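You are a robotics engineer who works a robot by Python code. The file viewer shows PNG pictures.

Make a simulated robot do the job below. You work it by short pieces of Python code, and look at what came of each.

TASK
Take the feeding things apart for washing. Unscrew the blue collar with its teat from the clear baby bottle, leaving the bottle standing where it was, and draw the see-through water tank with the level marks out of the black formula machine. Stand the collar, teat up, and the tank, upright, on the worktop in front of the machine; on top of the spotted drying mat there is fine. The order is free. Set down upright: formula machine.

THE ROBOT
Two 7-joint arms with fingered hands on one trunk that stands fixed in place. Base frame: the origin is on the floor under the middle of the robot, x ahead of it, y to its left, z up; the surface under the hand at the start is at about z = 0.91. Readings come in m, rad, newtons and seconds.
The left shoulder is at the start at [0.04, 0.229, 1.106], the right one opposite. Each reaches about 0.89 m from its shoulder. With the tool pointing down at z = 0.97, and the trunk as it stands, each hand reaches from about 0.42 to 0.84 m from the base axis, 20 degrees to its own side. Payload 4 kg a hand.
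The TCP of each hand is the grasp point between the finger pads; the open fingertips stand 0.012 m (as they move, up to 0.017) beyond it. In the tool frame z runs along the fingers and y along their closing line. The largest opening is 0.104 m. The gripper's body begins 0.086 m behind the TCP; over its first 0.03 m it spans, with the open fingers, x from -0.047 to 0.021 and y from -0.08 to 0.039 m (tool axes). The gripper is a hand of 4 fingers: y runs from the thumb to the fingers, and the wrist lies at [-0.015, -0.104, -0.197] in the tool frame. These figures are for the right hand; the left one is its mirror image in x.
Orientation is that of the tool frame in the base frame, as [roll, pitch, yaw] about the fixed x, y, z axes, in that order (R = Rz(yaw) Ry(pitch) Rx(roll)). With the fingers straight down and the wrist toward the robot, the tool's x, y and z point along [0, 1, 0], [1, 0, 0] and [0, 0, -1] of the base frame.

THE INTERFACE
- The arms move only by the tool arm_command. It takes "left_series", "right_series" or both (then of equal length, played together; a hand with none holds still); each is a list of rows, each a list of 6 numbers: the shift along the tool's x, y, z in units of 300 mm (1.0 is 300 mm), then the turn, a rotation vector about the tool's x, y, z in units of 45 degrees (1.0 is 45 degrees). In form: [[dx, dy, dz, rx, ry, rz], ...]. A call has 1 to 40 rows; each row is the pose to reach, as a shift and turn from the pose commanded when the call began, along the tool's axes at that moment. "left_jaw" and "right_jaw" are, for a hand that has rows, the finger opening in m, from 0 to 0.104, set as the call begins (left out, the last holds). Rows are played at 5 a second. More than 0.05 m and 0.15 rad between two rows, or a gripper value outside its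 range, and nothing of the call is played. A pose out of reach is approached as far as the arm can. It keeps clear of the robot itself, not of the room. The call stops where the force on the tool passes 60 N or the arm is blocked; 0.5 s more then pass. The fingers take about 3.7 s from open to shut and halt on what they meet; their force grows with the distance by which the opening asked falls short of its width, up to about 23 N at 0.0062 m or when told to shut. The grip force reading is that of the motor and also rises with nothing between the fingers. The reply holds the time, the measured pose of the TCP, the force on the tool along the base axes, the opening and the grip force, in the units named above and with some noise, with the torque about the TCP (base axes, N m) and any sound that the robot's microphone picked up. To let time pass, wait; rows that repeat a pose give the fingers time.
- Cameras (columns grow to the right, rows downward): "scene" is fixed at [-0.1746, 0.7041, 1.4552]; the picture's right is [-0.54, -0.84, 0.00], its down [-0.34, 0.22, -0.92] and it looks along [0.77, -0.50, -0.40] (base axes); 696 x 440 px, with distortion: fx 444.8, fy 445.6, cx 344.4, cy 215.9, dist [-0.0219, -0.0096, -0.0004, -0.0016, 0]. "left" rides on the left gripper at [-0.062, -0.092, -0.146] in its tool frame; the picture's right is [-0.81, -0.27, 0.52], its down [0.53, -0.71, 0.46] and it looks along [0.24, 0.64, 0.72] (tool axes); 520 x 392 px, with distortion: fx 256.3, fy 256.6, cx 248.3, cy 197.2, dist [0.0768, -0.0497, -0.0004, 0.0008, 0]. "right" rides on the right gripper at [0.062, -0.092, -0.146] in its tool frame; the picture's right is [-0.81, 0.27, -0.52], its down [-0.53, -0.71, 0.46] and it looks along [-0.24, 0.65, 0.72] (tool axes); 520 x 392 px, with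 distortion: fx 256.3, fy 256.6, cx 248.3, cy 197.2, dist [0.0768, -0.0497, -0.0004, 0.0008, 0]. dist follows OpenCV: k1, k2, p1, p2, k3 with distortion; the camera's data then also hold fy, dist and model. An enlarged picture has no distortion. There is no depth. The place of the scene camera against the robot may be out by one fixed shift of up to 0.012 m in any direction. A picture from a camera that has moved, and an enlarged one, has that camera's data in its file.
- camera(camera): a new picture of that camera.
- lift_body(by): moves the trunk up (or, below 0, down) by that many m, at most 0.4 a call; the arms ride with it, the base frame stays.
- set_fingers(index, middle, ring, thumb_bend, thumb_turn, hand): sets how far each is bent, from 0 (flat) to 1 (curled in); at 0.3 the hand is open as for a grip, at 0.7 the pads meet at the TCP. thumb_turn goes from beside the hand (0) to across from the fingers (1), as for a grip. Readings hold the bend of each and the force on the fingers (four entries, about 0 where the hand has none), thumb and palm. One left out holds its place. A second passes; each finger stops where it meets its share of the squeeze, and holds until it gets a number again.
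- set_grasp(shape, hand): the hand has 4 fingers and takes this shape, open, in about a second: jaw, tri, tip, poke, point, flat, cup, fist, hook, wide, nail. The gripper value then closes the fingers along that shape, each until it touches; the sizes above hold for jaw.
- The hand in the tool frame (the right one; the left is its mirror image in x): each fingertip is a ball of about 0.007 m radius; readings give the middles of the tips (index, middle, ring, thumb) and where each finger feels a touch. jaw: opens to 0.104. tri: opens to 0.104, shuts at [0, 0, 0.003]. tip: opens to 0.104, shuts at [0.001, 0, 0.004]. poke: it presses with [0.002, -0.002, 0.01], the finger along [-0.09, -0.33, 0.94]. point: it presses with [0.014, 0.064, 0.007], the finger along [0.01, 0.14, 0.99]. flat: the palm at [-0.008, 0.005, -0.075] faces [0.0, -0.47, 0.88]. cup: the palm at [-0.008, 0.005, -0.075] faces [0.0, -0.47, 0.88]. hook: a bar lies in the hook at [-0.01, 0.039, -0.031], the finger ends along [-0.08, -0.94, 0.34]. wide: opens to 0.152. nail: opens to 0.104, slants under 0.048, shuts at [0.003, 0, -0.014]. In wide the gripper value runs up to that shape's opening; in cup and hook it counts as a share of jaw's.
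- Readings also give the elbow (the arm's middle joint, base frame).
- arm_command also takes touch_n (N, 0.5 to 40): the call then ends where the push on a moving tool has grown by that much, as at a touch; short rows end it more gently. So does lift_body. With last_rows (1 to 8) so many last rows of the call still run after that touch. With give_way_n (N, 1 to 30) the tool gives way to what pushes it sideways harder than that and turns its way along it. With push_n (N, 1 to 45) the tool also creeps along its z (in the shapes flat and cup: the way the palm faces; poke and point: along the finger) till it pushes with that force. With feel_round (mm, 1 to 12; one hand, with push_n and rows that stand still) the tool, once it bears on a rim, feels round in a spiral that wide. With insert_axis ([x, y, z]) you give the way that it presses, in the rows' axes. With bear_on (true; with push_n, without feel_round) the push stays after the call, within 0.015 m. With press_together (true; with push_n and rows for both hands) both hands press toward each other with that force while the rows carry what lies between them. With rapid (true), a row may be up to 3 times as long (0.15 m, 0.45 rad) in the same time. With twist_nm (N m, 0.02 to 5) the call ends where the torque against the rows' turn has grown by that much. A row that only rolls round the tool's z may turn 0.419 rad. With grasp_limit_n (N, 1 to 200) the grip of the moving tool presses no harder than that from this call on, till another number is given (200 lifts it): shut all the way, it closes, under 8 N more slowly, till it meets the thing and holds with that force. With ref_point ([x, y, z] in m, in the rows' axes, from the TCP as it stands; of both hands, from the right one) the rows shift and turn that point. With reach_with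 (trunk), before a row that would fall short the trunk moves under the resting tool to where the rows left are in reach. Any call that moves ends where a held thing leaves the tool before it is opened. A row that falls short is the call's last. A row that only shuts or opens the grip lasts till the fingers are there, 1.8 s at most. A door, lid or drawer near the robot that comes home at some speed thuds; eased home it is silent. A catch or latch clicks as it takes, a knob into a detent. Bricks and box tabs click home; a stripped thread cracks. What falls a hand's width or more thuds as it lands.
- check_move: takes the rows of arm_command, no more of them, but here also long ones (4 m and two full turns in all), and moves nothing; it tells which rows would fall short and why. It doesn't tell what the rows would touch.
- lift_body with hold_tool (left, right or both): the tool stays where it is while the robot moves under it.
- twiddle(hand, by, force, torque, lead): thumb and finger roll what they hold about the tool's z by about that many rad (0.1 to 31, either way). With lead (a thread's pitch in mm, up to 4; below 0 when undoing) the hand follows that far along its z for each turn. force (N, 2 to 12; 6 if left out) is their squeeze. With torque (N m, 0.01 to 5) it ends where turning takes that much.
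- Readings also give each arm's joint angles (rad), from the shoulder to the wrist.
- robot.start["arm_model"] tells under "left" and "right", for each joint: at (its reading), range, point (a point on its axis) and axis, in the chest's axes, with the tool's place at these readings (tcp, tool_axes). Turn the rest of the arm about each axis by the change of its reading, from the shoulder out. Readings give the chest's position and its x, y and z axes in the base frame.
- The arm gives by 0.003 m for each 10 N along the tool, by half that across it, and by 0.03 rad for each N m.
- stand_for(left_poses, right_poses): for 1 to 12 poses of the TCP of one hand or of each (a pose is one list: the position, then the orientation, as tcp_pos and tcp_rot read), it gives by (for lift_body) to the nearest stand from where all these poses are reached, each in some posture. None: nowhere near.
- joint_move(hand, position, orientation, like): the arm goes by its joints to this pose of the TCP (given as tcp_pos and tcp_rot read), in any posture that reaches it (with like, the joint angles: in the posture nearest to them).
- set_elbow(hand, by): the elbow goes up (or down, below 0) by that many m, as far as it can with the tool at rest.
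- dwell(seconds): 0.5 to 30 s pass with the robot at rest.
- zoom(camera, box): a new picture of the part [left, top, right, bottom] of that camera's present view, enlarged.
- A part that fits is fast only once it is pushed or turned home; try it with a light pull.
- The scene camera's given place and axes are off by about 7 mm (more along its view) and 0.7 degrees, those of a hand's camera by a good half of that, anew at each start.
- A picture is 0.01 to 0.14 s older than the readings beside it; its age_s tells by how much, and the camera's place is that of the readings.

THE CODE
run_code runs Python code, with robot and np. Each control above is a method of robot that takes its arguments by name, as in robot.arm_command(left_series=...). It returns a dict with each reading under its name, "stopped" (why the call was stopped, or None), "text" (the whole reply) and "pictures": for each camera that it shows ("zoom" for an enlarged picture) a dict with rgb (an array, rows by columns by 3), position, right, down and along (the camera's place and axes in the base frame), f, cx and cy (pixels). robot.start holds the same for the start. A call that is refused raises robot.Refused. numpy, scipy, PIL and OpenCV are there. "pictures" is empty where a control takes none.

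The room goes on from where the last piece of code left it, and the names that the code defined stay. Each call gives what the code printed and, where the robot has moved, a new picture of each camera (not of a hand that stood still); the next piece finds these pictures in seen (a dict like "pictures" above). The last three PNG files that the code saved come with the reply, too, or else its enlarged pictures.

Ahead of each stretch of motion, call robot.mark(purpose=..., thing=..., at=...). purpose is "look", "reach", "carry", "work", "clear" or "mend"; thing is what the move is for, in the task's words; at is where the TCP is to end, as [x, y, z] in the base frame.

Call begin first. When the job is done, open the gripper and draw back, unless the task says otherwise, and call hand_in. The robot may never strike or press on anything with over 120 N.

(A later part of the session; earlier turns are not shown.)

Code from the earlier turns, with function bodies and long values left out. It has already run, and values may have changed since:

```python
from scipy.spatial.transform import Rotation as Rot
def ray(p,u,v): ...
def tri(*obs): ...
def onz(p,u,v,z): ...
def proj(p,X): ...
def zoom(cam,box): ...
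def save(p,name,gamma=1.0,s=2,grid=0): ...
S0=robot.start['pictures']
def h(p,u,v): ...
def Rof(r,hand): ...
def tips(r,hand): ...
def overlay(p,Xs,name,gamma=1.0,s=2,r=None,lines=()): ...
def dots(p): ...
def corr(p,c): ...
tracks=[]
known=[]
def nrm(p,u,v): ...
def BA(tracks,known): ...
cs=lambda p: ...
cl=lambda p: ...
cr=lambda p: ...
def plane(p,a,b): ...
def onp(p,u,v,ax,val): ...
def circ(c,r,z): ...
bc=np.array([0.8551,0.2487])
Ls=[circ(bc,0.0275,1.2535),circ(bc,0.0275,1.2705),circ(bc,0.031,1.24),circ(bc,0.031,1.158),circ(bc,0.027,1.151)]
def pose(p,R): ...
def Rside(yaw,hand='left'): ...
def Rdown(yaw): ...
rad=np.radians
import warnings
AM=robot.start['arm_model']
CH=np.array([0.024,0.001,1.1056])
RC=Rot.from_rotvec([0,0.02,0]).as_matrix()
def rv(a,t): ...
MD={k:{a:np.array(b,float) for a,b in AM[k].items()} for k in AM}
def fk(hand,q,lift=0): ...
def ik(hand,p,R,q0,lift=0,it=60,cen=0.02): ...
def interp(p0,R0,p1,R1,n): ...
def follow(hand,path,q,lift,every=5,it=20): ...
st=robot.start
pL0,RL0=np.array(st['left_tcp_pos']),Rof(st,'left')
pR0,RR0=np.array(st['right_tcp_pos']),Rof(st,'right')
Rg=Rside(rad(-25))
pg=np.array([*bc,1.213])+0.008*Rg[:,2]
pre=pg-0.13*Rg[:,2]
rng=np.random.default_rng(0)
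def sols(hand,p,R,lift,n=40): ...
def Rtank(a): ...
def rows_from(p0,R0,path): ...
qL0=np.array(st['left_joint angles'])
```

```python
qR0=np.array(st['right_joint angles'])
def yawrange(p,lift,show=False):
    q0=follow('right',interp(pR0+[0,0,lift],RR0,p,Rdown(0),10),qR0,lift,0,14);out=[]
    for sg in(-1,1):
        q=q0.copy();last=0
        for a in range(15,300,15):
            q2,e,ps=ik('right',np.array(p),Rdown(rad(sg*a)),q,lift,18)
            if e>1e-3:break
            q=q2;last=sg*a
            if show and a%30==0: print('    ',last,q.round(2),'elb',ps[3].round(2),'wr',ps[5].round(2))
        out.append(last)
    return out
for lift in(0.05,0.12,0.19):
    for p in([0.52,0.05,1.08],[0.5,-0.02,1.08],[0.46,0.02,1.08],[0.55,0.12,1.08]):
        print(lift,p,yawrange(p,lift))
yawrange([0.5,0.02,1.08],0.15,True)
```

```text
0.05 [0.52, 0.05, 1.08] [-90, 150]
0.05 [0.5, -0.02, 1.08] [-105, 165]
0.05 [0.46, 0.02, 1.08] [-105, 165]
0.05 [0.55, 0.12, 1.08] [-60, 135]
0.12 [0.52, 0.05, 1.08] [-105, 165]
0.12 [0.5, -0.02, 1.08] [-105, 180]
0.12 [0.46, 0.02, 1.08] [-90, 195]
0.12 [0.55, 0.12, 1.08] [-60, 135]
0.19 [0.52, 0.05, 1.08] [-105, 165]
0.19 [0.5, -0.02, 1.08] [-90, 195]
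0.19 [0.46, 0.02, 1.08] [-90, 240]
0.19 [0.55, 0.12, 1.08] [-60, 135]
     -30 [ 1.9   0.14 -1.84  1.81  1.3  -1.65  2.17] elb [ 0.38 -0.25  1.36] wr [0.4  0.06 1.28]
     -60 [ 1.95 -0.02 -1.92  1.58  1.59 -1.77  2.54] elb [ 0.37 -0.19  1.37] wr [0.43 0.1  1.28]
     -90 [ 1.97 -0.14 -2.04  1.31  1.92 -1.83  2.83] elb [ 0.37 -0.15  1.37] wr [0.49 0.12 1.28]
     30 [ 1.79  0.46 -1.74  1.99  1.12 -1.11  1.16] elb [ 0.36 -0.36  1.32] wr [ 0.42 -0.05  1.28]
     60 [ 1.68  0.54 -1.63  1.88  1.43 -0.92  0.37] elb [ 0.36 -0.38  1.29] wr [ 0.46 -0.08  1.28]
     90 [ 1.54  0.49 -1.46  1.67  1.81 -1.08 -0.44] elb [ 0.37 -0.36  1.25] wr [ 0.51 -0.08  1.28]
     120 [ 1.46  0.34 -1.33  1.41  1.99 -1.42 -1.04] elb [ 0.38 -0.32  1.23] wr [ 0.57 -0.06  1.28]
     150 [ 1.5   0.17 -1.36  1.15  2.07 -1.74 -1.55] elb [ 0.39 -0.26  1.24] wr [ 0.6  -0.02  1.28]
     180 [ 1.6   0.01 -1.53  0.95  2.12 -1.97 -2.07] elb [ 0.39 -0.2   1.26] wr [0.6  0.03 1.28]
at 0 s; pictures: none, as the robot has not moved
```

```python
robot.mark(purpose='reach',thing='clear baby bottle',at=[float(x) for x in pg])
r=robot.lift_body(by=0.12,hold_tool='both');print(r['text'])
LIFT=r['chest position'][2]-1.1056 if 'chest position' in r else 0.12
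qL=np.array(r['left_joint angles'])
for tp,yaw in(([0.56,0.38,1.22],-15),([0.60,0.37,1.22],-20),([0.62,0.40,1.22],-15)):
  for seed in([0.5,0.3,-0.3,2,0,-1,1.9],[0.6,0.7,-0.6,2,-0.2,-1,2.5],[0.8,1.0,-1.0,2,-0.2,-1,2.9]):
    q1,e,ps=ik('left',np.array(tp),Rside(rad(yaw)),seed,LIFT,cen=0)
    a=fk('left',qL,LIFT)[0];d=(tp-a)/np.linalg.norm(tp-a)
    PP=np.array([fk('left',qL+(q1-qL)*s,LIFT)[0] for s in np.linspace(0,1,21)]);t=np.clip((PP-a)@d,0,np.linalg.norm(tp-a))
    print(tp,q1.round(2),'e %.4f'%e,'dev %.2f'%np.linalg.norm(PP-a-t[:,None]*d,axis=1).max(),'zmin %.2f'%PP[:,2].min(),'xmax %.2f ymax %.2f'%(PP[:,0].max(),PP[:,1].max()))
```

```text
clock: 2.4
left_tcp_pos: [0.4953, 0.3854, 1.3563]
left_tcp_rot: [-3.141, -0.001, 1.571]
left_contact_force: [0.2, -0.7, 0.2]
left_ft_torque: [0.03, -0.01, 0.01]
left_gripper_width: 0.1037
left_gripper_force: 0.1
left_shape: jaw
left_bend: [0.3, 0.3, 0.3, 0.3, 0.97]
left_finger forces: [0.1, 0.1, 0.1, 0.0, 0.0, 0.0]
left_fingertips: [[-0.0056, 0.0582, 0.0034], [0.0113, 0.0591, 0.0037], [0.0283, 0.0604, 0.0002], [0.0003, -0.0593, 0.0023]]
left_joint angles: [-0.194, 2.159, 0.724, 1.623, 1.941, -1.349, 0.435]
left_elbow: [0.1051, 0.503, 1.4279]
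right_tcp_pos: [0.384, -0.0073, 1.4073]
right_tcp_rot: [-3.14, -0.001, 1.57]
right_contact_force: [-0.1, 0.9, 0.0]
right_ft_torque: [0.0, 0.0, 0.0]
right_gripper_width: 0.1038
right_gripper_force: 0.0
right_shape: jaw
right_bend: [0.3, 0.3, 0.3, 0.3, 0.97]
right_finger forces: [0.0, 0.0, 0.0, 0.0, 0.0, 0.0]
right_fingertips: [[0.0066, 0.0583, 0.0029], [-0.0102, 0.0589, 0.0042], [-0.028, 0.0595, 0.0003], [-0.0003, -0.0589, 0.0019]]
right_joint angles: [2.395, 0.323, -1.278, 1.679, 1.772, -1.894, 1.412]
right_elbow: [0.2598, -0.3093, 1.4758]
trunk travel left (down, up): [-0.432, 0.075]
chest position: [0.0161, 0.0001, 1.2263]
chest axes: [[0.9999, -0.0002, -0.0134], [0.0002, 1.0, -0.0001], [0.0134, 0.0001, 0.9999]]
[0.56, 0.38, 1.22] [ 0.31  0.49  0.13  2.35 -0.08 -1.22  2.02] e 0.0000 dev 0.16 zmin 1.16 xmax 0.57 ymax 0.53
[0.56, 0.38, 1.22] [ 0.34  1.08 -0.21  2.35 -0.09 -1.28  2.69] e 0.0000 dev 0.16 zmin 1.18 xmax 0.56 ymax 0.54
[0.56, 0.38, 1.22] [ 0.65  1.33 -0.63  2.35 -0.08 -1.31  2.98] e 0.0004 dev 0.18 zmin 1.19 xmax 0.56 ymax 0.56
[0.6, 0.37, 1.22] [ 0.39  0.51  0.09  2.22 -0.   -1.12  2.  ] e 0.0000 dev 0.18 zmin 1.16 xmax 0.60 ymax 0.54
[0.6, 0.37, 1.22] [ 0.46  1.04 -0.29  2.22 -0.05 -1.14  2.64] e 0.0000 dev 0.19 zmin 1.18 xmax 0.60 ymax 0.55
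[0.6, 0.37, 1.22] [ 0.84  1.29 -0.81  2.22 -0.06 -1.15  2.98] e 0.0000 dev 0.21 zmin 1.19 xmax 0.60 ymax 0.58
[0.62, 0.4, 1.22] [ 0.43  0.49  0.09  2.13 -0.08 -1.1   2.02] e 0.0000 dev 0.18 zmin 1.16 xmax 0.62 ymax 0.56
[0.62, 0.4, 1.22] [ 0.51  1.   -0.3   2.13 -0.09 -1.15  2.62] e 0.0000 dev 0.19 zmin 1.18 xmax 0.62 ymax 0.57
[0.62, 0.4, 1.22] [ 0.86  1.25 -0.82  2.13 -0.07 -1.18  2.96] e 0.0000 dev 0.22 zmin 1.19 xmax 0.62 ymax 0.60
at 2 s; pictures: scene
```

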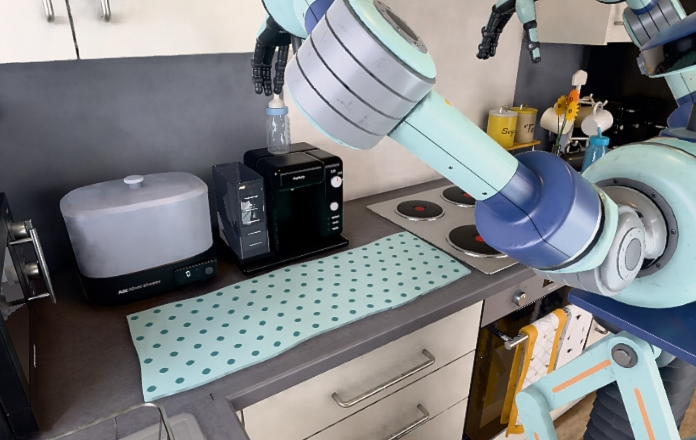

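```python
tp=pg-0.30*Rg[:,2]
q1,e,ps=ik('left',tp,Rg,[0.42,0.75,-0.1,2.25,0,-1.1,2.3],LIFT,cen=0);print(q1,e)
eul=[float(x) for x in Rot.from_matrix(Rg).as_euler('xyz')]
assert np.abs(Rot.from_euler('xyz',eul).as_matrix()-Rg).max()<1e-3
r=robot.joint_move(hand='left',position=[float(x) for x in tp],orientation=eul,like=[float(x) for x in q1]);print(r['text'])
print(Rof(r,'left').round(3))
```

```text
[ 0.28777727  0.83150655  0.00912938  2.23268578  0.0817015  -1.00750547
  2.31544509] 5.393217108335062e-16
clock: 7.2
left_tcp_pos: [0.5897, 0.3724, 1.2135]
left_tcp_rot: [-1.251, 1.569, -1.688]
left_contact_force: [0.5, -0.7, 0.2]
left_ft_torque: [-0.03, -0.01, 0.0]
left_gripper_width: 0.1038
left_gripper_force: 0.2
left_shape: jaw
left_bend: [0.3, 0.3, 0.3, 0.3, 0.97]
left_finger forces: [0.0, 0.0, 0.1, 0.1, 0.0, 0.1]
left_fingertips: [[-0.0056, 0.0582, 0.0034], [0.0113, 0.0591, 0.0037], [0.0283, 0.0604, 0.0002], [0.0003, -0.0593, 0.0023]]
left_joint angles: [-0.426, 2.403, -0.086, 2.257, -0.216, -1.168, -2.103]
left_elbow: [0.1703, 0.4634, 1.4442]
right_tcp_pos: [0.3839, -0.0076, 1.4077]
right_tcp_rot: [-3.14, -0.001, 1.57]
right_contact_force: [0.4, 0.1, -0.3]
right_ft_torque: [0.0, 0.01, 0.01]
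right_gripper_width: 0.1038
right_gripper_force: 0.1
right_shape: jaw
right_bend: [0.3, 0.3, 0.3, 0.3, 0.97]
right_finger forces: [0.0, 0.0, 0.0, 0.0, 0.0, 0.1]
right_fingertips: [[0.0066, 0.0583, 0.0029], [-0.0102, 0.0589, 0.0042], [-0.028, 0.0595, 0.0003], [-0.0003, -0.0589, 0.0019]]
right_joint angles: [2.395, 0.323, -1.278, 1.677, 1.773, -1.894, 1.41]
right_elbow: [0.2598, -0.3093, 1.4758]
trunk travel left (down, up): [-0.432, 0.075]
chest position: [0.016, 0.0001, 1.2262]
chest axes: [[0.9999, -0.0001, -0.0133], [0.0001, 1.0, -0.0001], [0.0133, 0.0001, 0.9999]]
[[-0.     0.423  0.906]
 [-0.002  0.906 -0.423]
 [-1.    -0.002  0.001]]
at 7 s; pictures: scene, left
```

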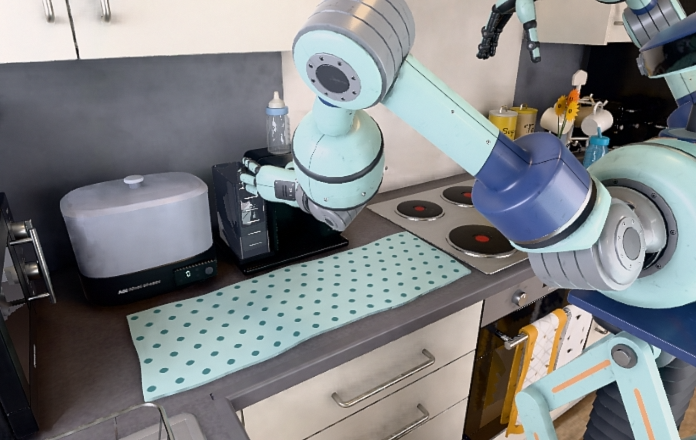

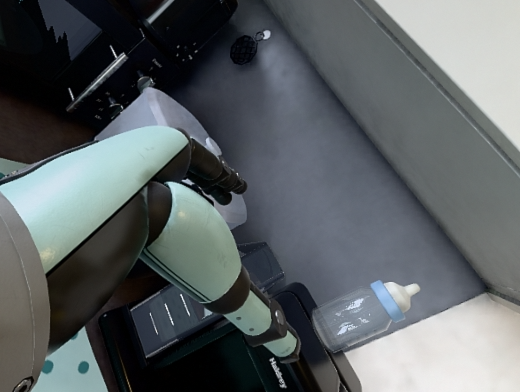

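```python
L1=seen['left']
ph=np.array([0.49,0.02,1.06]);Rh=Rside(rad(-80))
pA=interp(tp,Rg,pg,Rg,8)
print(robot.check_move(left_series=rows_from(tp,Rg,pA))['text'])
pB=interp(pg,Rg,pg-0.16*Rg[:,2]+[0,0,0.02],Rg,4)+interp(pg-0.16*Rg[:,2]+[0,0,0.02],Rg,ph,Rh,12)
print(robot.check_move(left_series=rows_from(tp,Rg,pA+pB))['text'])
CH=np.array([0.0165,0.0,1.1056]); RC=Rot.from_rotvec([0,0.0134,0]).as_matrix()
qL=np.array(r['left_joint angles'])
print(fk('left',qL,LIFT)[0],fk('left',qL,LIFT)[2][3],fk('right',r['right_joint angles'],LIFT)[0])
CH=np.array([0.031,0.0,1.1056]); RC=Rot.from_rotvec([0,0.027,0]).as_matrix()
print(fk('left',qL,LIFT)[0],fk('left',qL,LIFT)[2][3],fk('right',r['right_joint angles'],LIFT)[0])
q=follow('left',pA+pB,qL,LIFT,2)
b1=zoom('left',[300,265,430,360]);overlay(cl(b1),[],'a.png',0.8,lines=Ls)
```

```text
left hand would fall short: row 7, 8 (row 7: joint 1, 2 at its end (1 is at the shoulder); short by 0.027 m and 0.0 rad; another posture of the arm reaches the last pose; with reach_with the robot looks for a place from which the rows are in reach)
left fingertips at the last pose, as now bent (base frame): [[0.89, 0.297, 1.219], [0.891, 0.297, 1.202], [0.888, 0.3, 1.185], [0.839, 0.191, 1.213]]
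left hand would fall short: row 7, 8, 9, 23, 24 (row 7: joint 1, 2 at its end (1 is at the shoulder); short by 0.027 m and 0.0 rad; another posture of the arm reaches the last pose; with reach_with the robot looks for a place from which the rows are in reach)
left fingertips at the last pose, as now bent (base frame): [[0.548, 0.027, 1.066], [0.549, 0.026, 1.049], [0.549, 0.03, 1.032], [0.432, 0.008, 1.06]]
[0.57526241 0.3729951  1.22072882] [0.17390365 0.46272303 1.44451719] [ 0.36665507 -0.00724153  1.41395084]
[0.58963497 0.3729951  1.2131304 ] [0.19135675 0.46272303 1.44235639] [ 0.38367466 -0.00724153  1.40917153]
1 [0.658 0.34  1.213] q [-0.66  2.36  0.25  2.06 -0.09 -1.11 -2.29] e 0.0000 elb [0.24 0.47 1.4 ] wr [0.44 0.33 1.2 ]
3 [0.726 0.309 1.213] q [-0.86  2.47  0.44  1.82 -0.   -1.05 -2.33] e 0.0000 elb [0.29 0.43 1.38] wr [0.5 0.3 1.2]
5 [0.794 0.277 1.213] q [-1.06  2.55  0.66  1.54  0.06 -0.95 -2.45] e 0.0093 elb [0.33 0.41 1.35] wr [0.57 0.27 1.2 ]
7 [0.862 0.245 1.213] q [-1.13  2.55  0.82  1.23  0.11 -0.84 -2.55] e 0.1325 elb [0.34 0.4  1.33] wr [0.63 0.31 1.24]
9 [0.79  0.279 1.223] q [-1.02  2.55  0.64  1.56  0.08 -0.94 -2.46] e 0.0037 elb [0.32 0.41 1.36] wr [0.57 0.27 1.21]
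11 [0.717 0.313 1.233] q [-0.8   2.43  0.45  1.86  0.02 -1.03 -2.38] e 0.0000 elb [0.27 0.44 1.39] wr [0.49 0.3  1.22]
13 [0.679 0.264 1.204] q [-0.81  2.41  0.42  2.   -0.15 -1.06 -2.3 ] e 0.0000 elb [0.27 0.45 1.39] wr [0.46 0.29 1.19]
15 [0.642 0.215 1.175] q [-0.86  2.4   0.42  2.11 -0.32 -1.09 -2.25] e 0.0000 elb [0.27 0.45 1.37] wr [0.43 0.27 1.16]
17 [0.604 0.166 1.146] q [-0.93  2.41  0.43  2.19 -0.49 -1.13 -2.22] e 0.0000 elb [0.29 0.45 1.36] wr [0.4  0.26 1.13]
19 [0.566 0.118 1.118] q [-1.03  2.45  0.45  2.23 -0.64 -1.16 -2.2 ] e 0.0000 elb [0.31 0.44 1.34] wr [0.38 0.24 1.1 ]
21 [0.528 0.069 1.089] q [-1.13  2.52  0.47  2.24 -0.77 -1.19 -2.18] e 0.0032 elb [0.33 0.42 1.32] wr [0.37 0.22 1.08]
23 [0.49 0.02 1.06] q [-1.13  2.55  0.49  2.23 -0.88 -1.21 -2.17] e 0.0730 elb [0.33 0.41 1.32] wr [0.37 0.21 1.08]
at 7 s; pictures: scene, a.png
```

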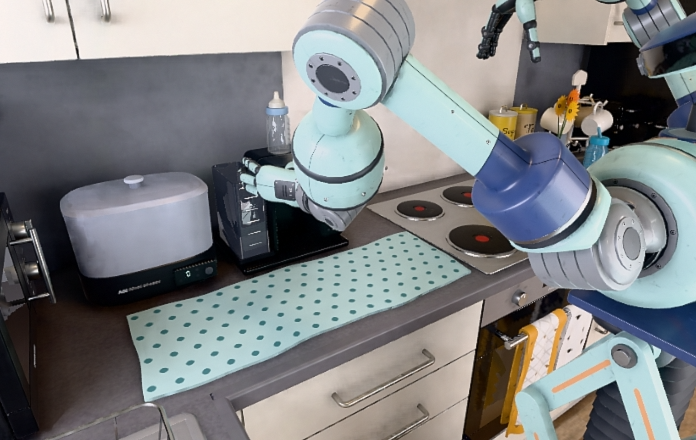

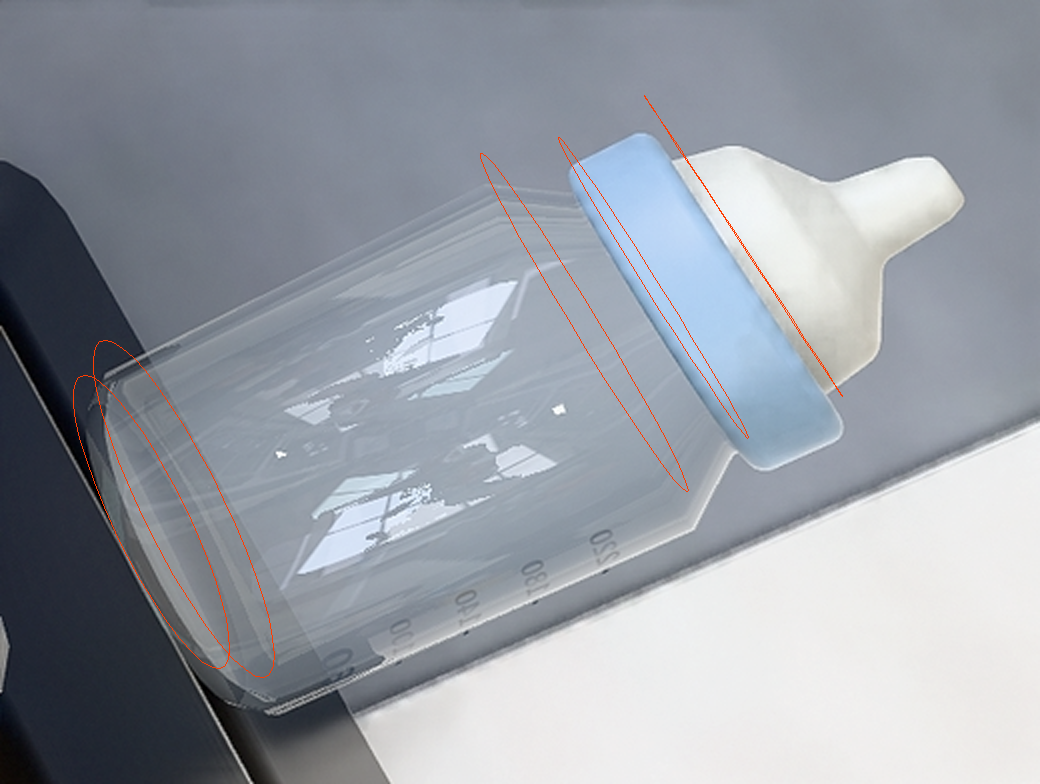

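```python
def jpath(q0,q1,n=25):
    F=[fk('left',q0+(q1-q0)*s,LIFT) for s in np.linspace(0,1,n)];PP=np.array([f[0] for f in F]);a,b=PP[0],PP[-1];L=np.linalg.norm(b-a)+1e-9;d=(b-a)/L
    t=np.clip((PP-a)@d,0,L)
    return 'dev %.2f sink %.3f xmax %.2f ymax %.2f zmax %.2f'%(np.linalg.norm(PP-a-t[:,None]*d,axis=1).max(),min(a[2],b[2])-PP[:,2].min(),PP[:,0].max(),PP[:,1].max(),PP[:,2].max())
for s,dz in((0.3,0),(0.25,0),(0.22,0),(0.25,0.02)):
    t_=pg-s*Rg[:,2]+[0,0,dz]
    for seed in([0.5,0.2,0.1,2,0,-1,1.7],[0.5,0.5,-0.2,2,0,-1,2.1],[0.6,0.8,-0.5,2,-0.1,-1,2.5],[0.8,1.0,-0.8,2,-0.2,-1,2.8],[0.6,0.7,-0.5,2,2.8,1,-0.6],[0.6,0.7,-0.5,2,-2.8,1,-0.6],[2.0,1.0,-2.0,2,0,-1,-2.6]):
        q1,e,ps=ik('left',t_,Rg,seed,LIFT,cen=0)
        if e<1e-3: print(s,dz,q1.round(2),jpath(qL,q1))
t1=zoom('left',[110,235,300,385]);save(t1,'a.png',0.5)
f1=zoom('scene',[225,145,305,205]);overlay(cs(f1),tips(r,'left'),'b.png',0.5,r=0.007)
```

```text
0.3 0 [ 0.36  0.33  0.28  2.25  0.19 -1.09  1.69] dev 0.17 sink 0.063 xmax 0.59 ymax 0.53 zmax 1.25
0.3 0 [ 0.28  0.71  0.1   2.25  0.12 -1.03  2.16] dev 0.16 sink 0.068 xmax 0.59 ymax 0.52 zmax 1.24
0.3 0 [ 0.31  1.14 -0.18  2.25  0.   -1.    2.71] dev 0.16 sink 0.063 xmax 0.59 ymax 0.52 zmax 1.25
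0.3 0 [ 0.54  1.35 -0.52  2.25 -0.06 -1.    2.98] dev 0.18 sink 0.060 xmax 0.59 ymax 0.54 zmax 1.25
0.3 0 [ 2.08  1.42 -2.2   2.25 -0.12 -1.03 -2.97] dev 0.25 sink 0.048 xmax 0.59 ymax 0.60 zmax 1.26
0.25 0 [ 0.46  0.28  0.18  2.13  0.09 -1.04  1.69] dev 0.19 sink 0.071 xmax 0.64 ymax 0.55 zmax 1.26
0.25 0 [ 0.43  0.62 -0.03  2.13  0.04 -1.02  2.13] dev 0.18 sink 0.075 xmax 0.64 ymax 0.55 zmax 1.25
0.25 0 [ 0.53  0.97 -0.33  2.13 -0.02 -1.01  2.58] dev 0.19 sink 0.072 xmax 0.64 ymax 0.55 zmax 1.25
0.25 0 [ 0.77  1.18 -0.7   2.13 -0.05 -1.02  2.88] dev 0.22 sink 0.072 xmax 0.64 ymax 0.58 zmax 1.26
0.25 0 [ 2.04  1.24 -2.18  2.13 -0.11 -1.06 -2.88] dev 0.26 sink 0.068 xmax 0.64 ymax 0.61 zmax 1.26
0.22 0 [ 0.52  0.24  0.14  2.04  0.04 -1.01  1.69] dev 0.20 sink 0.076 xmax 0.66 ymax 0.56 zmax 1.26
0.22 0 [ 0.51  0.57 -0.09  2.04 -0.   -1.    2.12] dev 0.20 sink 0.080 xmax 0.66 ymax 0.56 zmax 1.26
0.22 0 [ 0.62  0.89 -0.4   2.04 -0.04 -1.01  2.53] dev 0.21 sink 0.079 xmax 0.66 ymax 0.57 zmax 1.26
0.22 0 [ 0.83  1.08 -0.74  2.04 -0.06 -1.02  2.82] dev 0.23 sink 0.080 xmax 0.66 ymax 0.59 zmax 1.26
0.22 0 [ 2.01  1.15 -2.17  2.04 -0.09 -1.06 -2.84] dev 0.26 sink 0.082 xmax 0.66 ymax 0.61 zmax 1.25
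0.25 0.02 [ 0.51  0.29  0.18  2.13  0.1  -1.1   1.69] dev 0.19 sink 0.057 xmax 0.64 ymax 0.55 zmax 1.26
0.25 0.02 [ 0.49  0.63 -0.04  2.13  0.07 -1.07  2.11] dev 0.19 sink 0.062 xmax 0.64 ymax 0.55 zmax 1.26
0.25 0.02 [ 0.58  0.98 -0.34  2.13  0.04 -1.05  2.55] dev 0.19 sink 0.060 xmax 0.64 ymax 0.56 zmax 1.26
0.25 0.02 [ 0.82  1.18 -0.7   2.13  0.01 -1.04  2.83] dev 0.22 sink 0.060 xmax 0.64 ymax 0.58 zmax 1.27
0.25 0.02 [ 2.08  1.25 -2.17  2.13 -0.05 -1.05 -2.93] dev 0.26 sink 0.058 xmax 0.64 ymax 0.61 zmax 1.26
at 7 s; pictures: a.png, b.png
```

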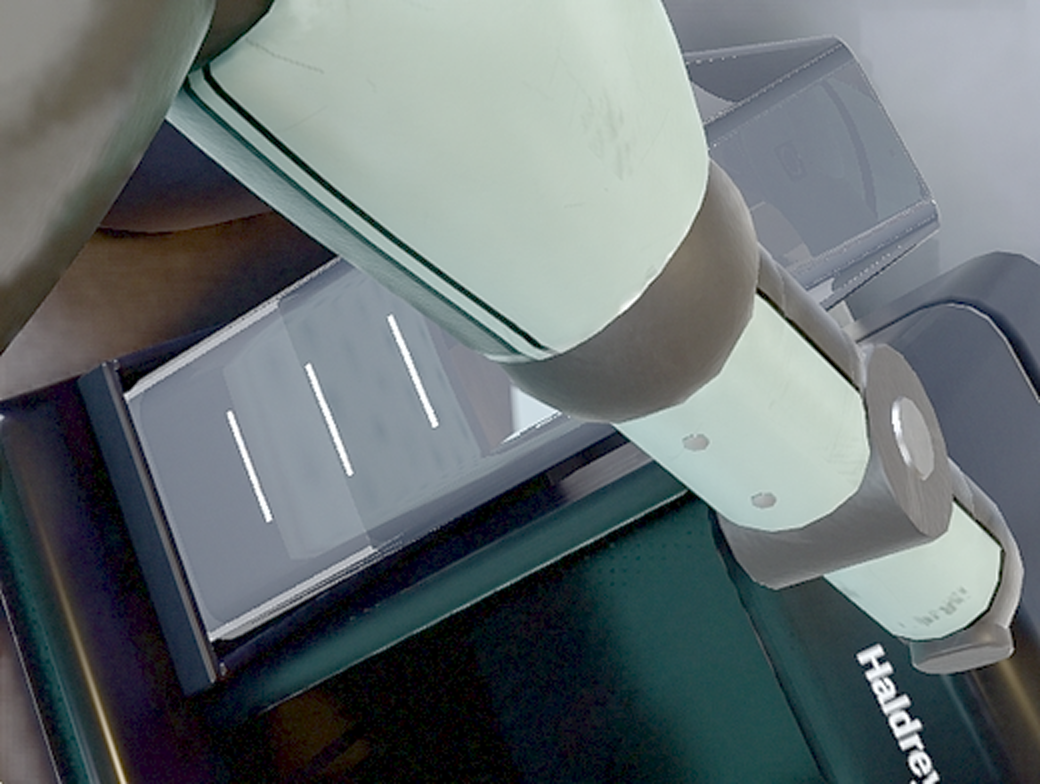

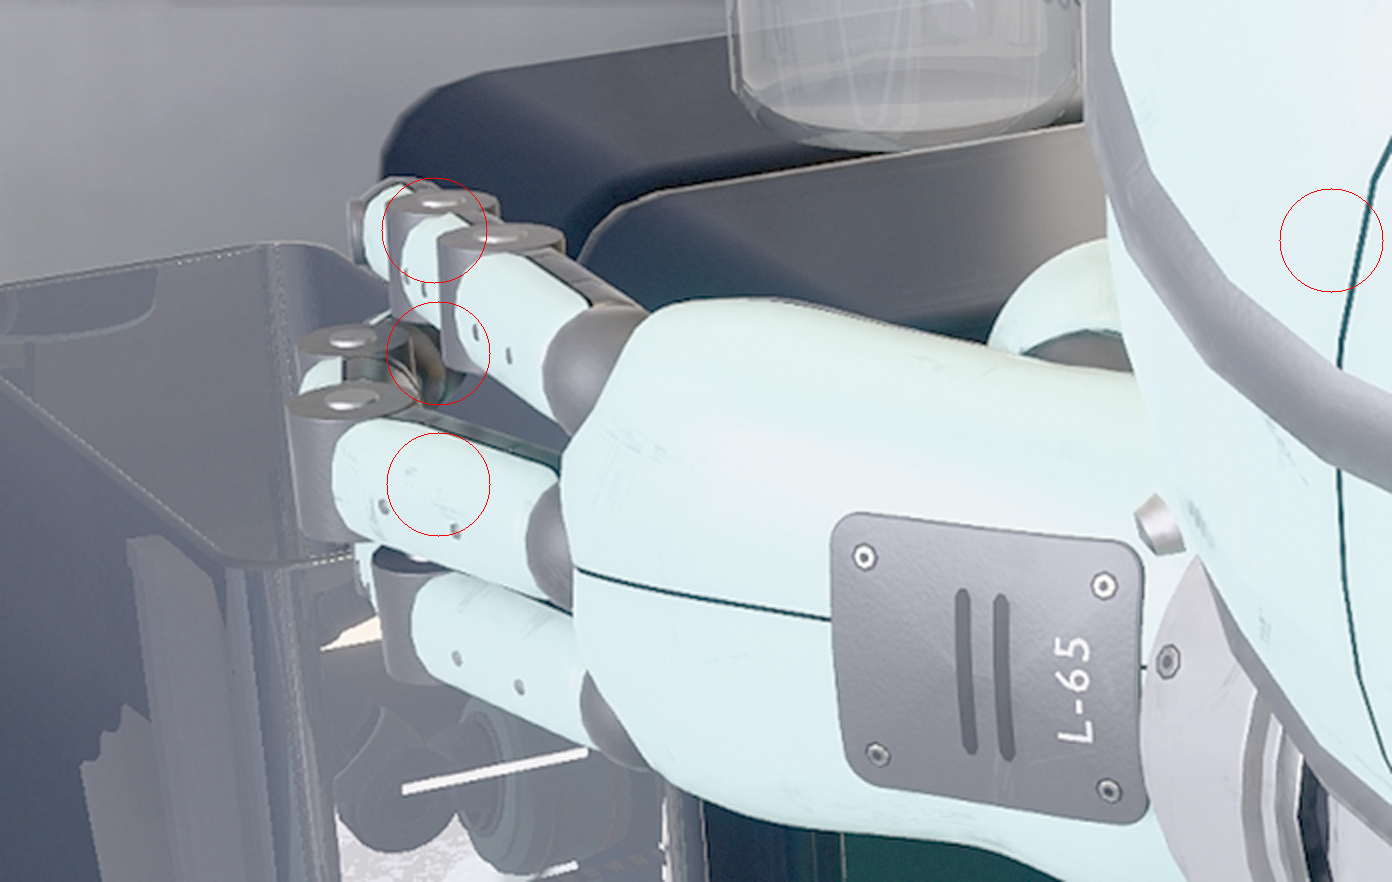

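```python
def cam_in_tool(p,r,hand):
    R=Rof(r,hand);return (R.T@(p['position']-np.array(r[hand+'_tcp_pos']))).round(4),(R.T@p['along']).round(4),(R.T@p['right']).round(4)
print(cam_in_tool(S0['left'],st,'left'));print(cam_in_tool(t1,r,'left'));print(cam_in_tool(S0['right'],st,'right'))
new={'m5L':(231,411),'m5R':(269,521),'m4L':(309,365),'m4R':(350,475)}
for ob,kind in tracks:
    if kind in new and len(ob)==3: ob.append(('left',*h(t1,*new[kind]),0.5))
    if kind=='collar' and len(ob)==3: ob.append(('left',*h(b1,704,296),1.2))
C,P=BA(tracks,known);print(P)
for s,dz in((0.3,0.04),(0.28,0.05),(0.27,0.06),(0.28,0.07)):
    t_=pg-s*Rg[:,2]+[0,0,dz]
    for seed in([0.5,0.2,0.1,2,0,-1,1.7],[0.5,0.4,-0.1,2,0,-1,1.9]):
        q1,e,ps=ik('left',t_,Rg,seed,LIFT,cen=0)
        if e<1e-3: print(s,dz,q1.round(2),jpath(qL,q1),ps[3].round(2))
```

```text
(array([-0.0628, -0.0951, -0.1458]), array([0.2437, 0.6456, 0.7238]), array([-0.8099, -0.2751,  0.5181]))
(array([-0.0623, -0.0933, -0.1474]), array([0.2451, 0.6449, 0.7239]), array([-0.8096, -0.2745,  0.5188]))
(array([ 0.0629, -0.0923, -0.1458]), array([-0.2437,  0.6471,  0.7223]), array([-0.8103,  0.2733, -0.5183]))
rms 0.4623321724426075 matz 0.9130738546240984
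[[-0.0055 -0.005  -0.0117 -0.0014 -0.0021 -0.0021]
 [-0.0023 -0.0015  0.0059  0.0045 -0.0043  0.0049]
 [-0.0008 -0.0017  0.0023 -0.0041 -0.0021 -0.0003]]
{'mat': array([0.4517, 0.5918, 0.9109]), 'm1L': array([0.7465, 0.3885, 1.09  ]), 'm1R': array([0.7466, 0.3577, 1.0895]), 'm5L': array([0.7458, 0.3885, 0.9696]), 'm5R': array([0.7463, 0.3578, 0.9687]), 'm4L': array([0.7458, 0.3885, 0.9997]), 'm4R': array([0.746 , 0.3579, 0.9992]), 'collar': array([0.8554, 0.2452, 1.2614])}
0.3 0.04 [ 0.48  0.36  0.27  2.26  0.21 -1.21  1.68] dev 0.18 sink 0.033 xmax 0.59 ymax 0.54 zmax 1.26 [0.23 0.36 0.95]
0.3 0.04 [ 0.43  0.57  0.17  2.26  0.2  -1.16  1.93] dev 0.17 sink 0.038 xmax 0.59 ymax 0.53 zmax 1.26 [0.2  0.42 0.98]
0.28 0.05 [ 0.55  0.34  0.23  2.21  0.17 -1.22  1.68] dev 0.19 sink 0.030 xmax 0.61 ymax 0.55 zmax 1.27 [0.25 0.35 0.96]
0.28 0.05 [ 0.51  0.55  0.11  2.21  0.17 -1.18  1.92] dev 0.18 sink 0.034 xmax 0.61 ymax 0.54 zmax 1.26 [0.22 0.41 0.98]
0.27 0.06 [ 0.59  0.33  0.2   2.18  0.15 -1.23  1.68] dev 0.19 sink 0.025 xmax 0.62 ymax 0.56 zmax 1.27 [0.26 0.35 0.97]
0.27 0.06 [ 0.56  0.54  0.09  2.18  0.16 -1.2   1.92] dev 0.19 sink 0.030 xmax 0.62 ymax 0.55 zmax 1.27 [0.24 0.41 0.99]
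0.28 0.07 [ 0.61  0.34  0.22  2.2   0.17 -1.27  1.67] dev 0.20 sink 0.016 xmax 0.61 ymax 0.55 zmax 1.28 [0.26 0.35 0.98]
0.28 0.07 [ 0.57  0.56  0.1   2.2   0.19 -1.23  1.91] dev 0.19 sink 0.021 xmax 0.61 ymax 0.55 zmax 1.28 [0.24 0.41 1.  ]
at 7 s; pictures: none, as the robot has not moved
```

```python
bc=np.array([0.8554,0.2447]);pg=np.array([*bc,1.213])+0.008*Rg[:,2]
t_=pg-0.29*Rg[:,2]+[0,0,0.045]
q1,e,ps=ik('left',t_,Rg,[0.5,0.33,-0.03,2,0,-1,1.85],LIFT,cen=0);print(q1.round(2),jpath(qL,q1))
fl_=lambda v:[float(x) for x in v]
robot.mark(purpose='mend',thing='clear baby bottle',at=fl_(t_))
r=robot.joint_move(hand='left',position=fl_(t_),orientation=eul,like=fl_(q1))
def show(r,*hands):
    print('t',r['clock'],'stopped',r['stopped'])
    for l in r['text'].split('\n'):
        if any(l.startswith(hh+'_') for hh in hands) or not l.startswith(('left_','right_','chest','trunk','clock')): print('  ',l)
show(r,'left')
print(robot.check_move(left_series=rows_from(t_,Rg,interp(t_,Rg,pg,Rg,8)+pB))['text'])
```

```text
[ 0.49  0.48  0.16  2.24  0.18 -1.19  1.85] dev 0.18 sink 0.036 xmax 0.60 ymax 0.54 zmax 1.26
t 8.9 stopped None
   left_tcp_pos: [0.5984, 0.3647, 1.2587]
   left_tcp_rot: [-1.251, 1.569, -1.688]
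   left_contact_force: [-0.1, -0.5, 0.7]
   left_ft_torque: [0.0, 0.01, 0.01]
   left_gripper_width: 0.1038
   left_gripper_force: 0.0
   left_shape: jaw
   left_bend: [0.3, 0.3, 0.3, 0.3, 0.97]
   left_finger forces: [0.1, 0.0, 0.1, 0.1, 0.0, 0.0]
   left_fingertips: [[-0.0056, 0.0582, 0.0034], [0.0113, 0.0591, 0.0037], [0.0283, 0.0604, 0.0002], [0.0003, -0.0593, 0.0023]]
   left_joint angles: [-0.325, 2.466, -0.065, 2.241, -0.112, -1.068, -2.121]
   left_elbow: [0.153, 0.4473, 1.4681]
left hand would fall short: row 7, 8, 9, 23, 24 (row 7: joint 1, 2 at its end (1 is at the shoulder); short by 0.027 m and 0.0 rad; another posture of the arm reaches the last pose; with reach_with the robot looks for a place from which the rows are in reach)
left fingertips at the last pose, as now bent (base frame): [[0.548, 0.027, 1.066], [0.549, 0.026, 1.049], [0.549, 0.03, 1.032], [0.432, 0.008, 1.06]]
at 9 s; pictures: scene, left
```

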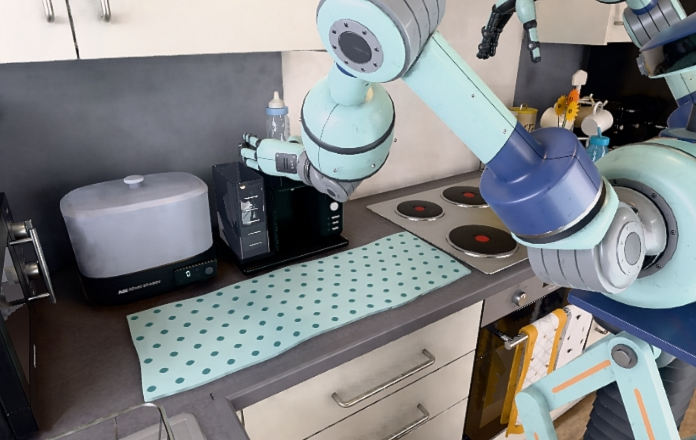

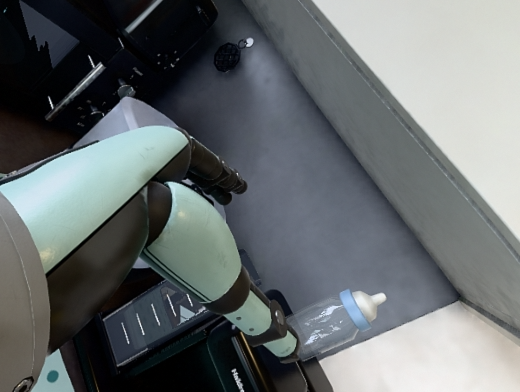

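```python
L2=seen['left'];r2=r
b2=zoom('left',[280,275,400,365]);t2=zoom('left',[95,275,230,380]);save(b2,'a.png',0.8);save(t2,'b.png',0.5)
print('first move',jpath(np.array([-0.194, 2.159, 0.724, 1.623, 1.941, -1.349, 0.435]),qL))
qL=np.array(r['left_joint angles'])
t_=pg-0.24*Rg[:,2]+[0,0,0.02]
q1,e,ps=ik('left',t_,Rg,[0.5,0.36,-0.1,2,0,-1,1.9],LIFT,cen=0);print(t_,q1.round(2))
TP=np.array(r['left_fingertips'])
for s in np.linspace(0,1,11):
    P_,R_,ps,_=fk('left',qL+(q1-qL)*s,LIFT);T_=P_+TP@R_.T
    print(round(s,1),P_.round(3),'tips xmax %.3f zmin %.3f'%(T_[:,0].max(),T_[:,2].min()),'elb',ps[3].round(2))
for s in(0.45,0.5,0.55,0.6):
    qm=qL+(q1-qL)*s;print(s,qm.round(2),jpath(qL,qm),'|',jpath(qm,q1))
```

```text
first move dev 0.16 sink 0.000 xmax 0.60 ymax 0.54 zmax 1.36
[0.64513659 0.34274744 1.233     ] [ 0.52  0.45  0.04  2.11  0.06 -1.08  1.92]
0.0 [0.599 0.364 1.258] tips xmax 0.627 zmin 1.230 elb [0.17 0.45 1.47]
0.1 [0.586 0.418 1.289] tips xmax 0.616 zmin 1.240 elb [0.14 0.49 1.43]
0.2 [0.568 0.473 1.299] tips xmax 0.609 zmin 1.247 elb [0.11 0.53 1.38]
0.3 [0.551 0.518 1.286] tips xmax 0.604 zmin 1.244 elb [0.1  0.56 1.32]
0.4 [0.543 0.545 1.255] tips xmax 0.600 zmin 1.227 elb [0.09 0.57 1.26]
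0.5 [0.546 0.549 1.218] tips xmax 0.600 zmin 1.214 elb [0.09 0.57 1.19]
0.6 [0.561 0.529 1.186] tips xmax 0.612 zmin 1.157 elb [0.1  0.56 1.13]
0.7 [0.583 0.49  1.17 ] tips xmax 0.626 zmin 1.124 elb [0.13 0.53 1.07]
0.8 [0.608 0.441 1.174] tips xmax 0.641 zmin 1.129 elb [0.16 0.49 1.02]
0.9 [0.63  0.39  1.197] tips xmax 0.657 zmin 1.170 elb [0.19 0.44 0.99]
1.0 [0.645 0.343 1.233] tips xmax 0.673 zmin 1.205 elb [0.23 0.38 0.97]
0.45 [ 0.05  1.56 -0.02  2.18 -0.04 -1.07 -0.3 ] dev 0.05 sink 0.000 xmax 0.60 ymax 0.55 zmax 1.30 | dev 0.07 sink 0.064 xmax 0.65 ymax 0.55 zmax 1.24
0.5 [ 0.1   1.46 -0.01  2.17 -0.03 -1.07 -0.1 ] dev 0.06 sink 0.000 xmax 0.60 ymax 0.55 zmax 1.30 | dev 0.06 sink 0.049 xmax 0.65 ymax 0.55 zmax 1.23
0.55 [ 0.14  1.36 -0.01  2.17 -0.02 -1.07  0.1 ] dev 0.08 sink 0.000 xmax 0.60 ymax 0.55 zmax 1.30 | dev 0.04 sink 0.031 xmax 0.65 ymax 0.54 zmax 1.23
0.6 [ 0.18  1.26 -0.    2.16 -0.01 -1.07  0.3 ] dev 0.09 sink 0.000 xmax 0.60 ymax 0.55 zmax 1.30 | dev 0.03 sink 0.017 xmax 0.65 ymax 0.53 zmax 1.23
at 9 s; pictures: a.png, b.png
```

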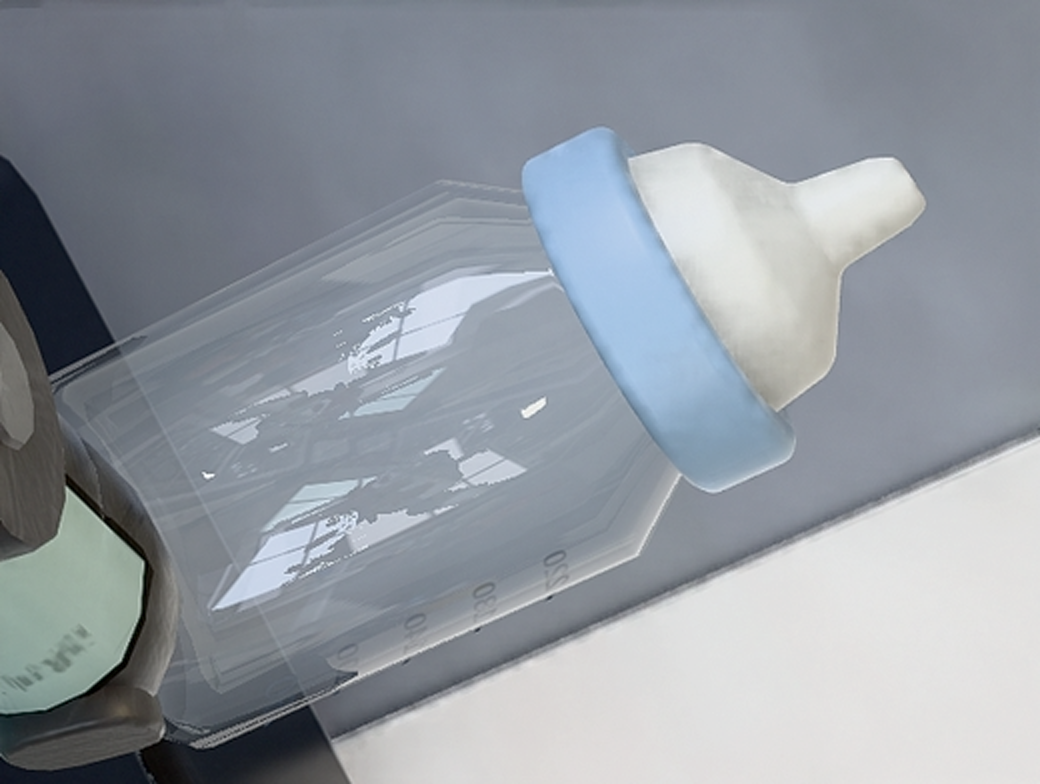

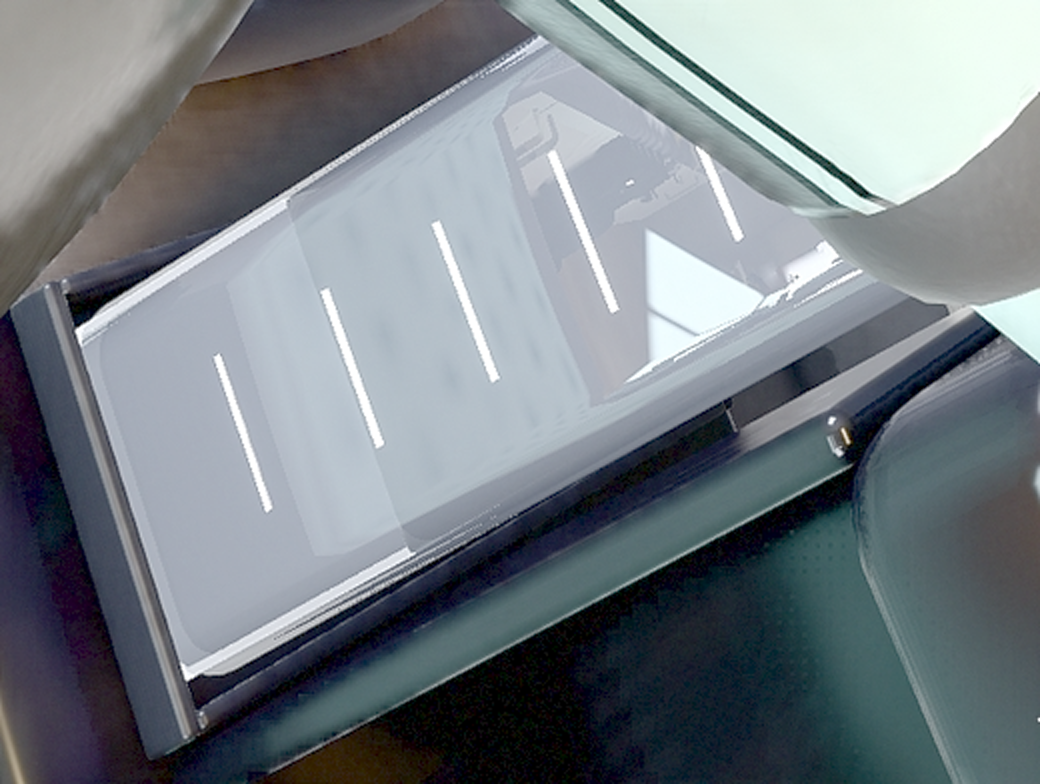

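```python
qm=qL+(q1-qL)*0.62;Pm,Rm,_,_=fk('left',qm,LIFT)
robot.mark(purpose='mend',thing='clear baby bottle',at=fl_(t_))
r=robot.joint_move(hand='left',position=fl_(Pm),orientation=fl_(Rot.from_matrix(Rm).as_euler('xyz')),like=fl_(qm))
print(qm.round(2),r['left_joint angles'],r['stopped'])
qn=np.array(r['left_joint angles'])
if r['stopped'] is None and np.abs(qn-qm).max()<0.7:
    print(jpath(qn,q1))
    r=robot.joint_move(hand='left',position=fl_(t_),orientation=eul,like=fl_(q1))
    print(robot.check_move(left_series=rows_from(t_,Rg,interp(t_,Rg,pg,Rg,8)+pB))['text'])
show(r,'left')
```

```text
[ 0.2   1.22 -0.    2.16 -0.01 -1.07  0.38] [0.347, 1.45, -0.297, 2.159, -0.023, -1.079, 0.665] None
dev 0.03 sink 0.006 xmax 0.65 ymax 0.52 zmax 1.23
every row is in reach
left fingertips at the last pose, as now bent (base frame): [[0.548, 0.027, 1.066], [0.549, 0.026, 1.049], [0.549, 0.03, 1.032], [0.432, 0.008, 1.06]]
t 17.1 stopped None
   left_tcp_pos: [0.6451, 0.3438, 1.2323]
   left_tcp_rot: [2.101, 1.567, 1.664]
   left_contact_force: [0.0, 0.0, 0.3]
   left_ft_torque: [0.02, 0.02, 0.01]
   left_gripper_width: 0.1038
   left_gripper_force: 0.1
   left_shape: jaw
   left_bend: [0.3, 0.3, 0.3, 0.3, 0.97]
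   left_finger forces: [0.0, 0.0, 0.1, 0.0, 0.1, 0.0]
   left_fingertips: [[-0.0056, 0.0582, 0.0034], [0.0113, 0.0591, 0.0037], [0.0283, 0.0604, 0.0002], [0.0003, -0.0593, 0.0023]]
   left_joint angles: [0.785, 1.105, -0.63, 2.107, 0.003, -1.049, 2.756]
   left_elbow: [0.179, 0.5277, 1.1236]
at 17 s; pictures: scene, left
```

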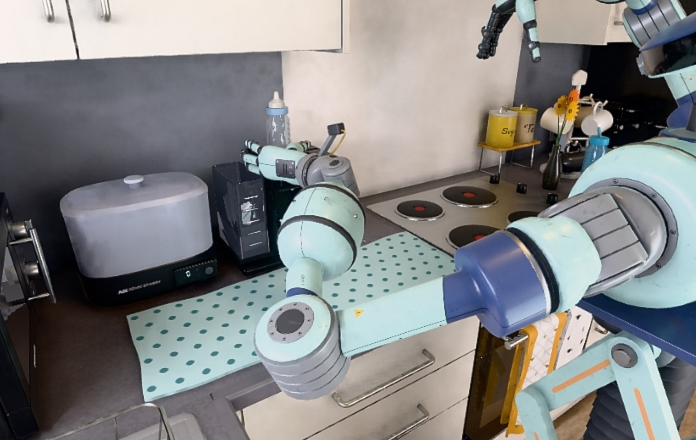

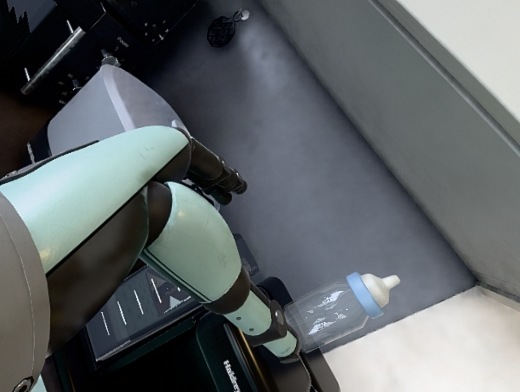

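```python
new={'m5L':(218,355),'m5R':(268,511),'m4L':(325,290),'m4R':(380,446)}
for ob,kind in tracks:
    if kind in new and len(ob)==4: ob.append(('left',*h(t2,*new[kind]),1.0))
    if kind=='collar' and len(ob)==4: ob.append(('left',*h(b2,657,303),1.5))
C,P=BA(tracks,known);print(P)
p_,R_=np.array(r['left_tcp_pos']),Rof(r,'left')
w=np.array([0.015,-0.104,-0.197]);fd=np.array([0,0.6018,0.7986]);e1=np.array([1.,0,0]);e2=np.cross(fd,e1)
LL=[[p_+R_@(w+fd*s+rr*(np.cos(t)*e1+np.sin(t)*e2)) for t in np.linspace(0,2*np.pi,40)] for s,rr in((0.06,0.04),(0.08,0.04),(0.10,0.04))]
f2=zoom('scene',[230,110,380,230]);overlay(cs(f2),tips(r,'left'),'a.png',0.6,r=0.007,lines=LL)
Ls=[circ(bc,0.0275,1.253),circ(bc,0.0275,1.27),circ(bc,0.031,1.24),circ(bc,0.031,1.158)]
b3=zoom('left',[280,265,410,360]);overlay(cl(b3),[],'b.png',0.8,lines=Ls)
```

```text
rms 0.5586475173407907 matz 0.9119427544546626
[[-0.0068 -0.0054 -0.0134 -0.0024 -0.001  -0.0011]
 [-0.0021 -0.0014  0.0055  0.0056 -0.0051  0.007 ]
 [-0.0008 -0.0014  0.0019 -0.0052 -0.0018  0.0015]]
{'mat': array([0.4524, 0.5931, 0.9101]), 'm1L': array([0.7477, 0.3886, 1.0892]), 'm1R': array([0.7477, 0.3577, 1.0888]), 'm5L': array([0.7471, 0.3888, 0.9684]), 'm5R': array([0.7474, 0.358 , 0.9675]), 'm4L': array([0.7471, 0.3887, 0.9986]), 'm4R': array([0.7472, 0.358 , 0.9981]), 'collar': array([0.8563, 0.2445, 1.2613])}
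at 17 s; pictures: a.png, b.png
```

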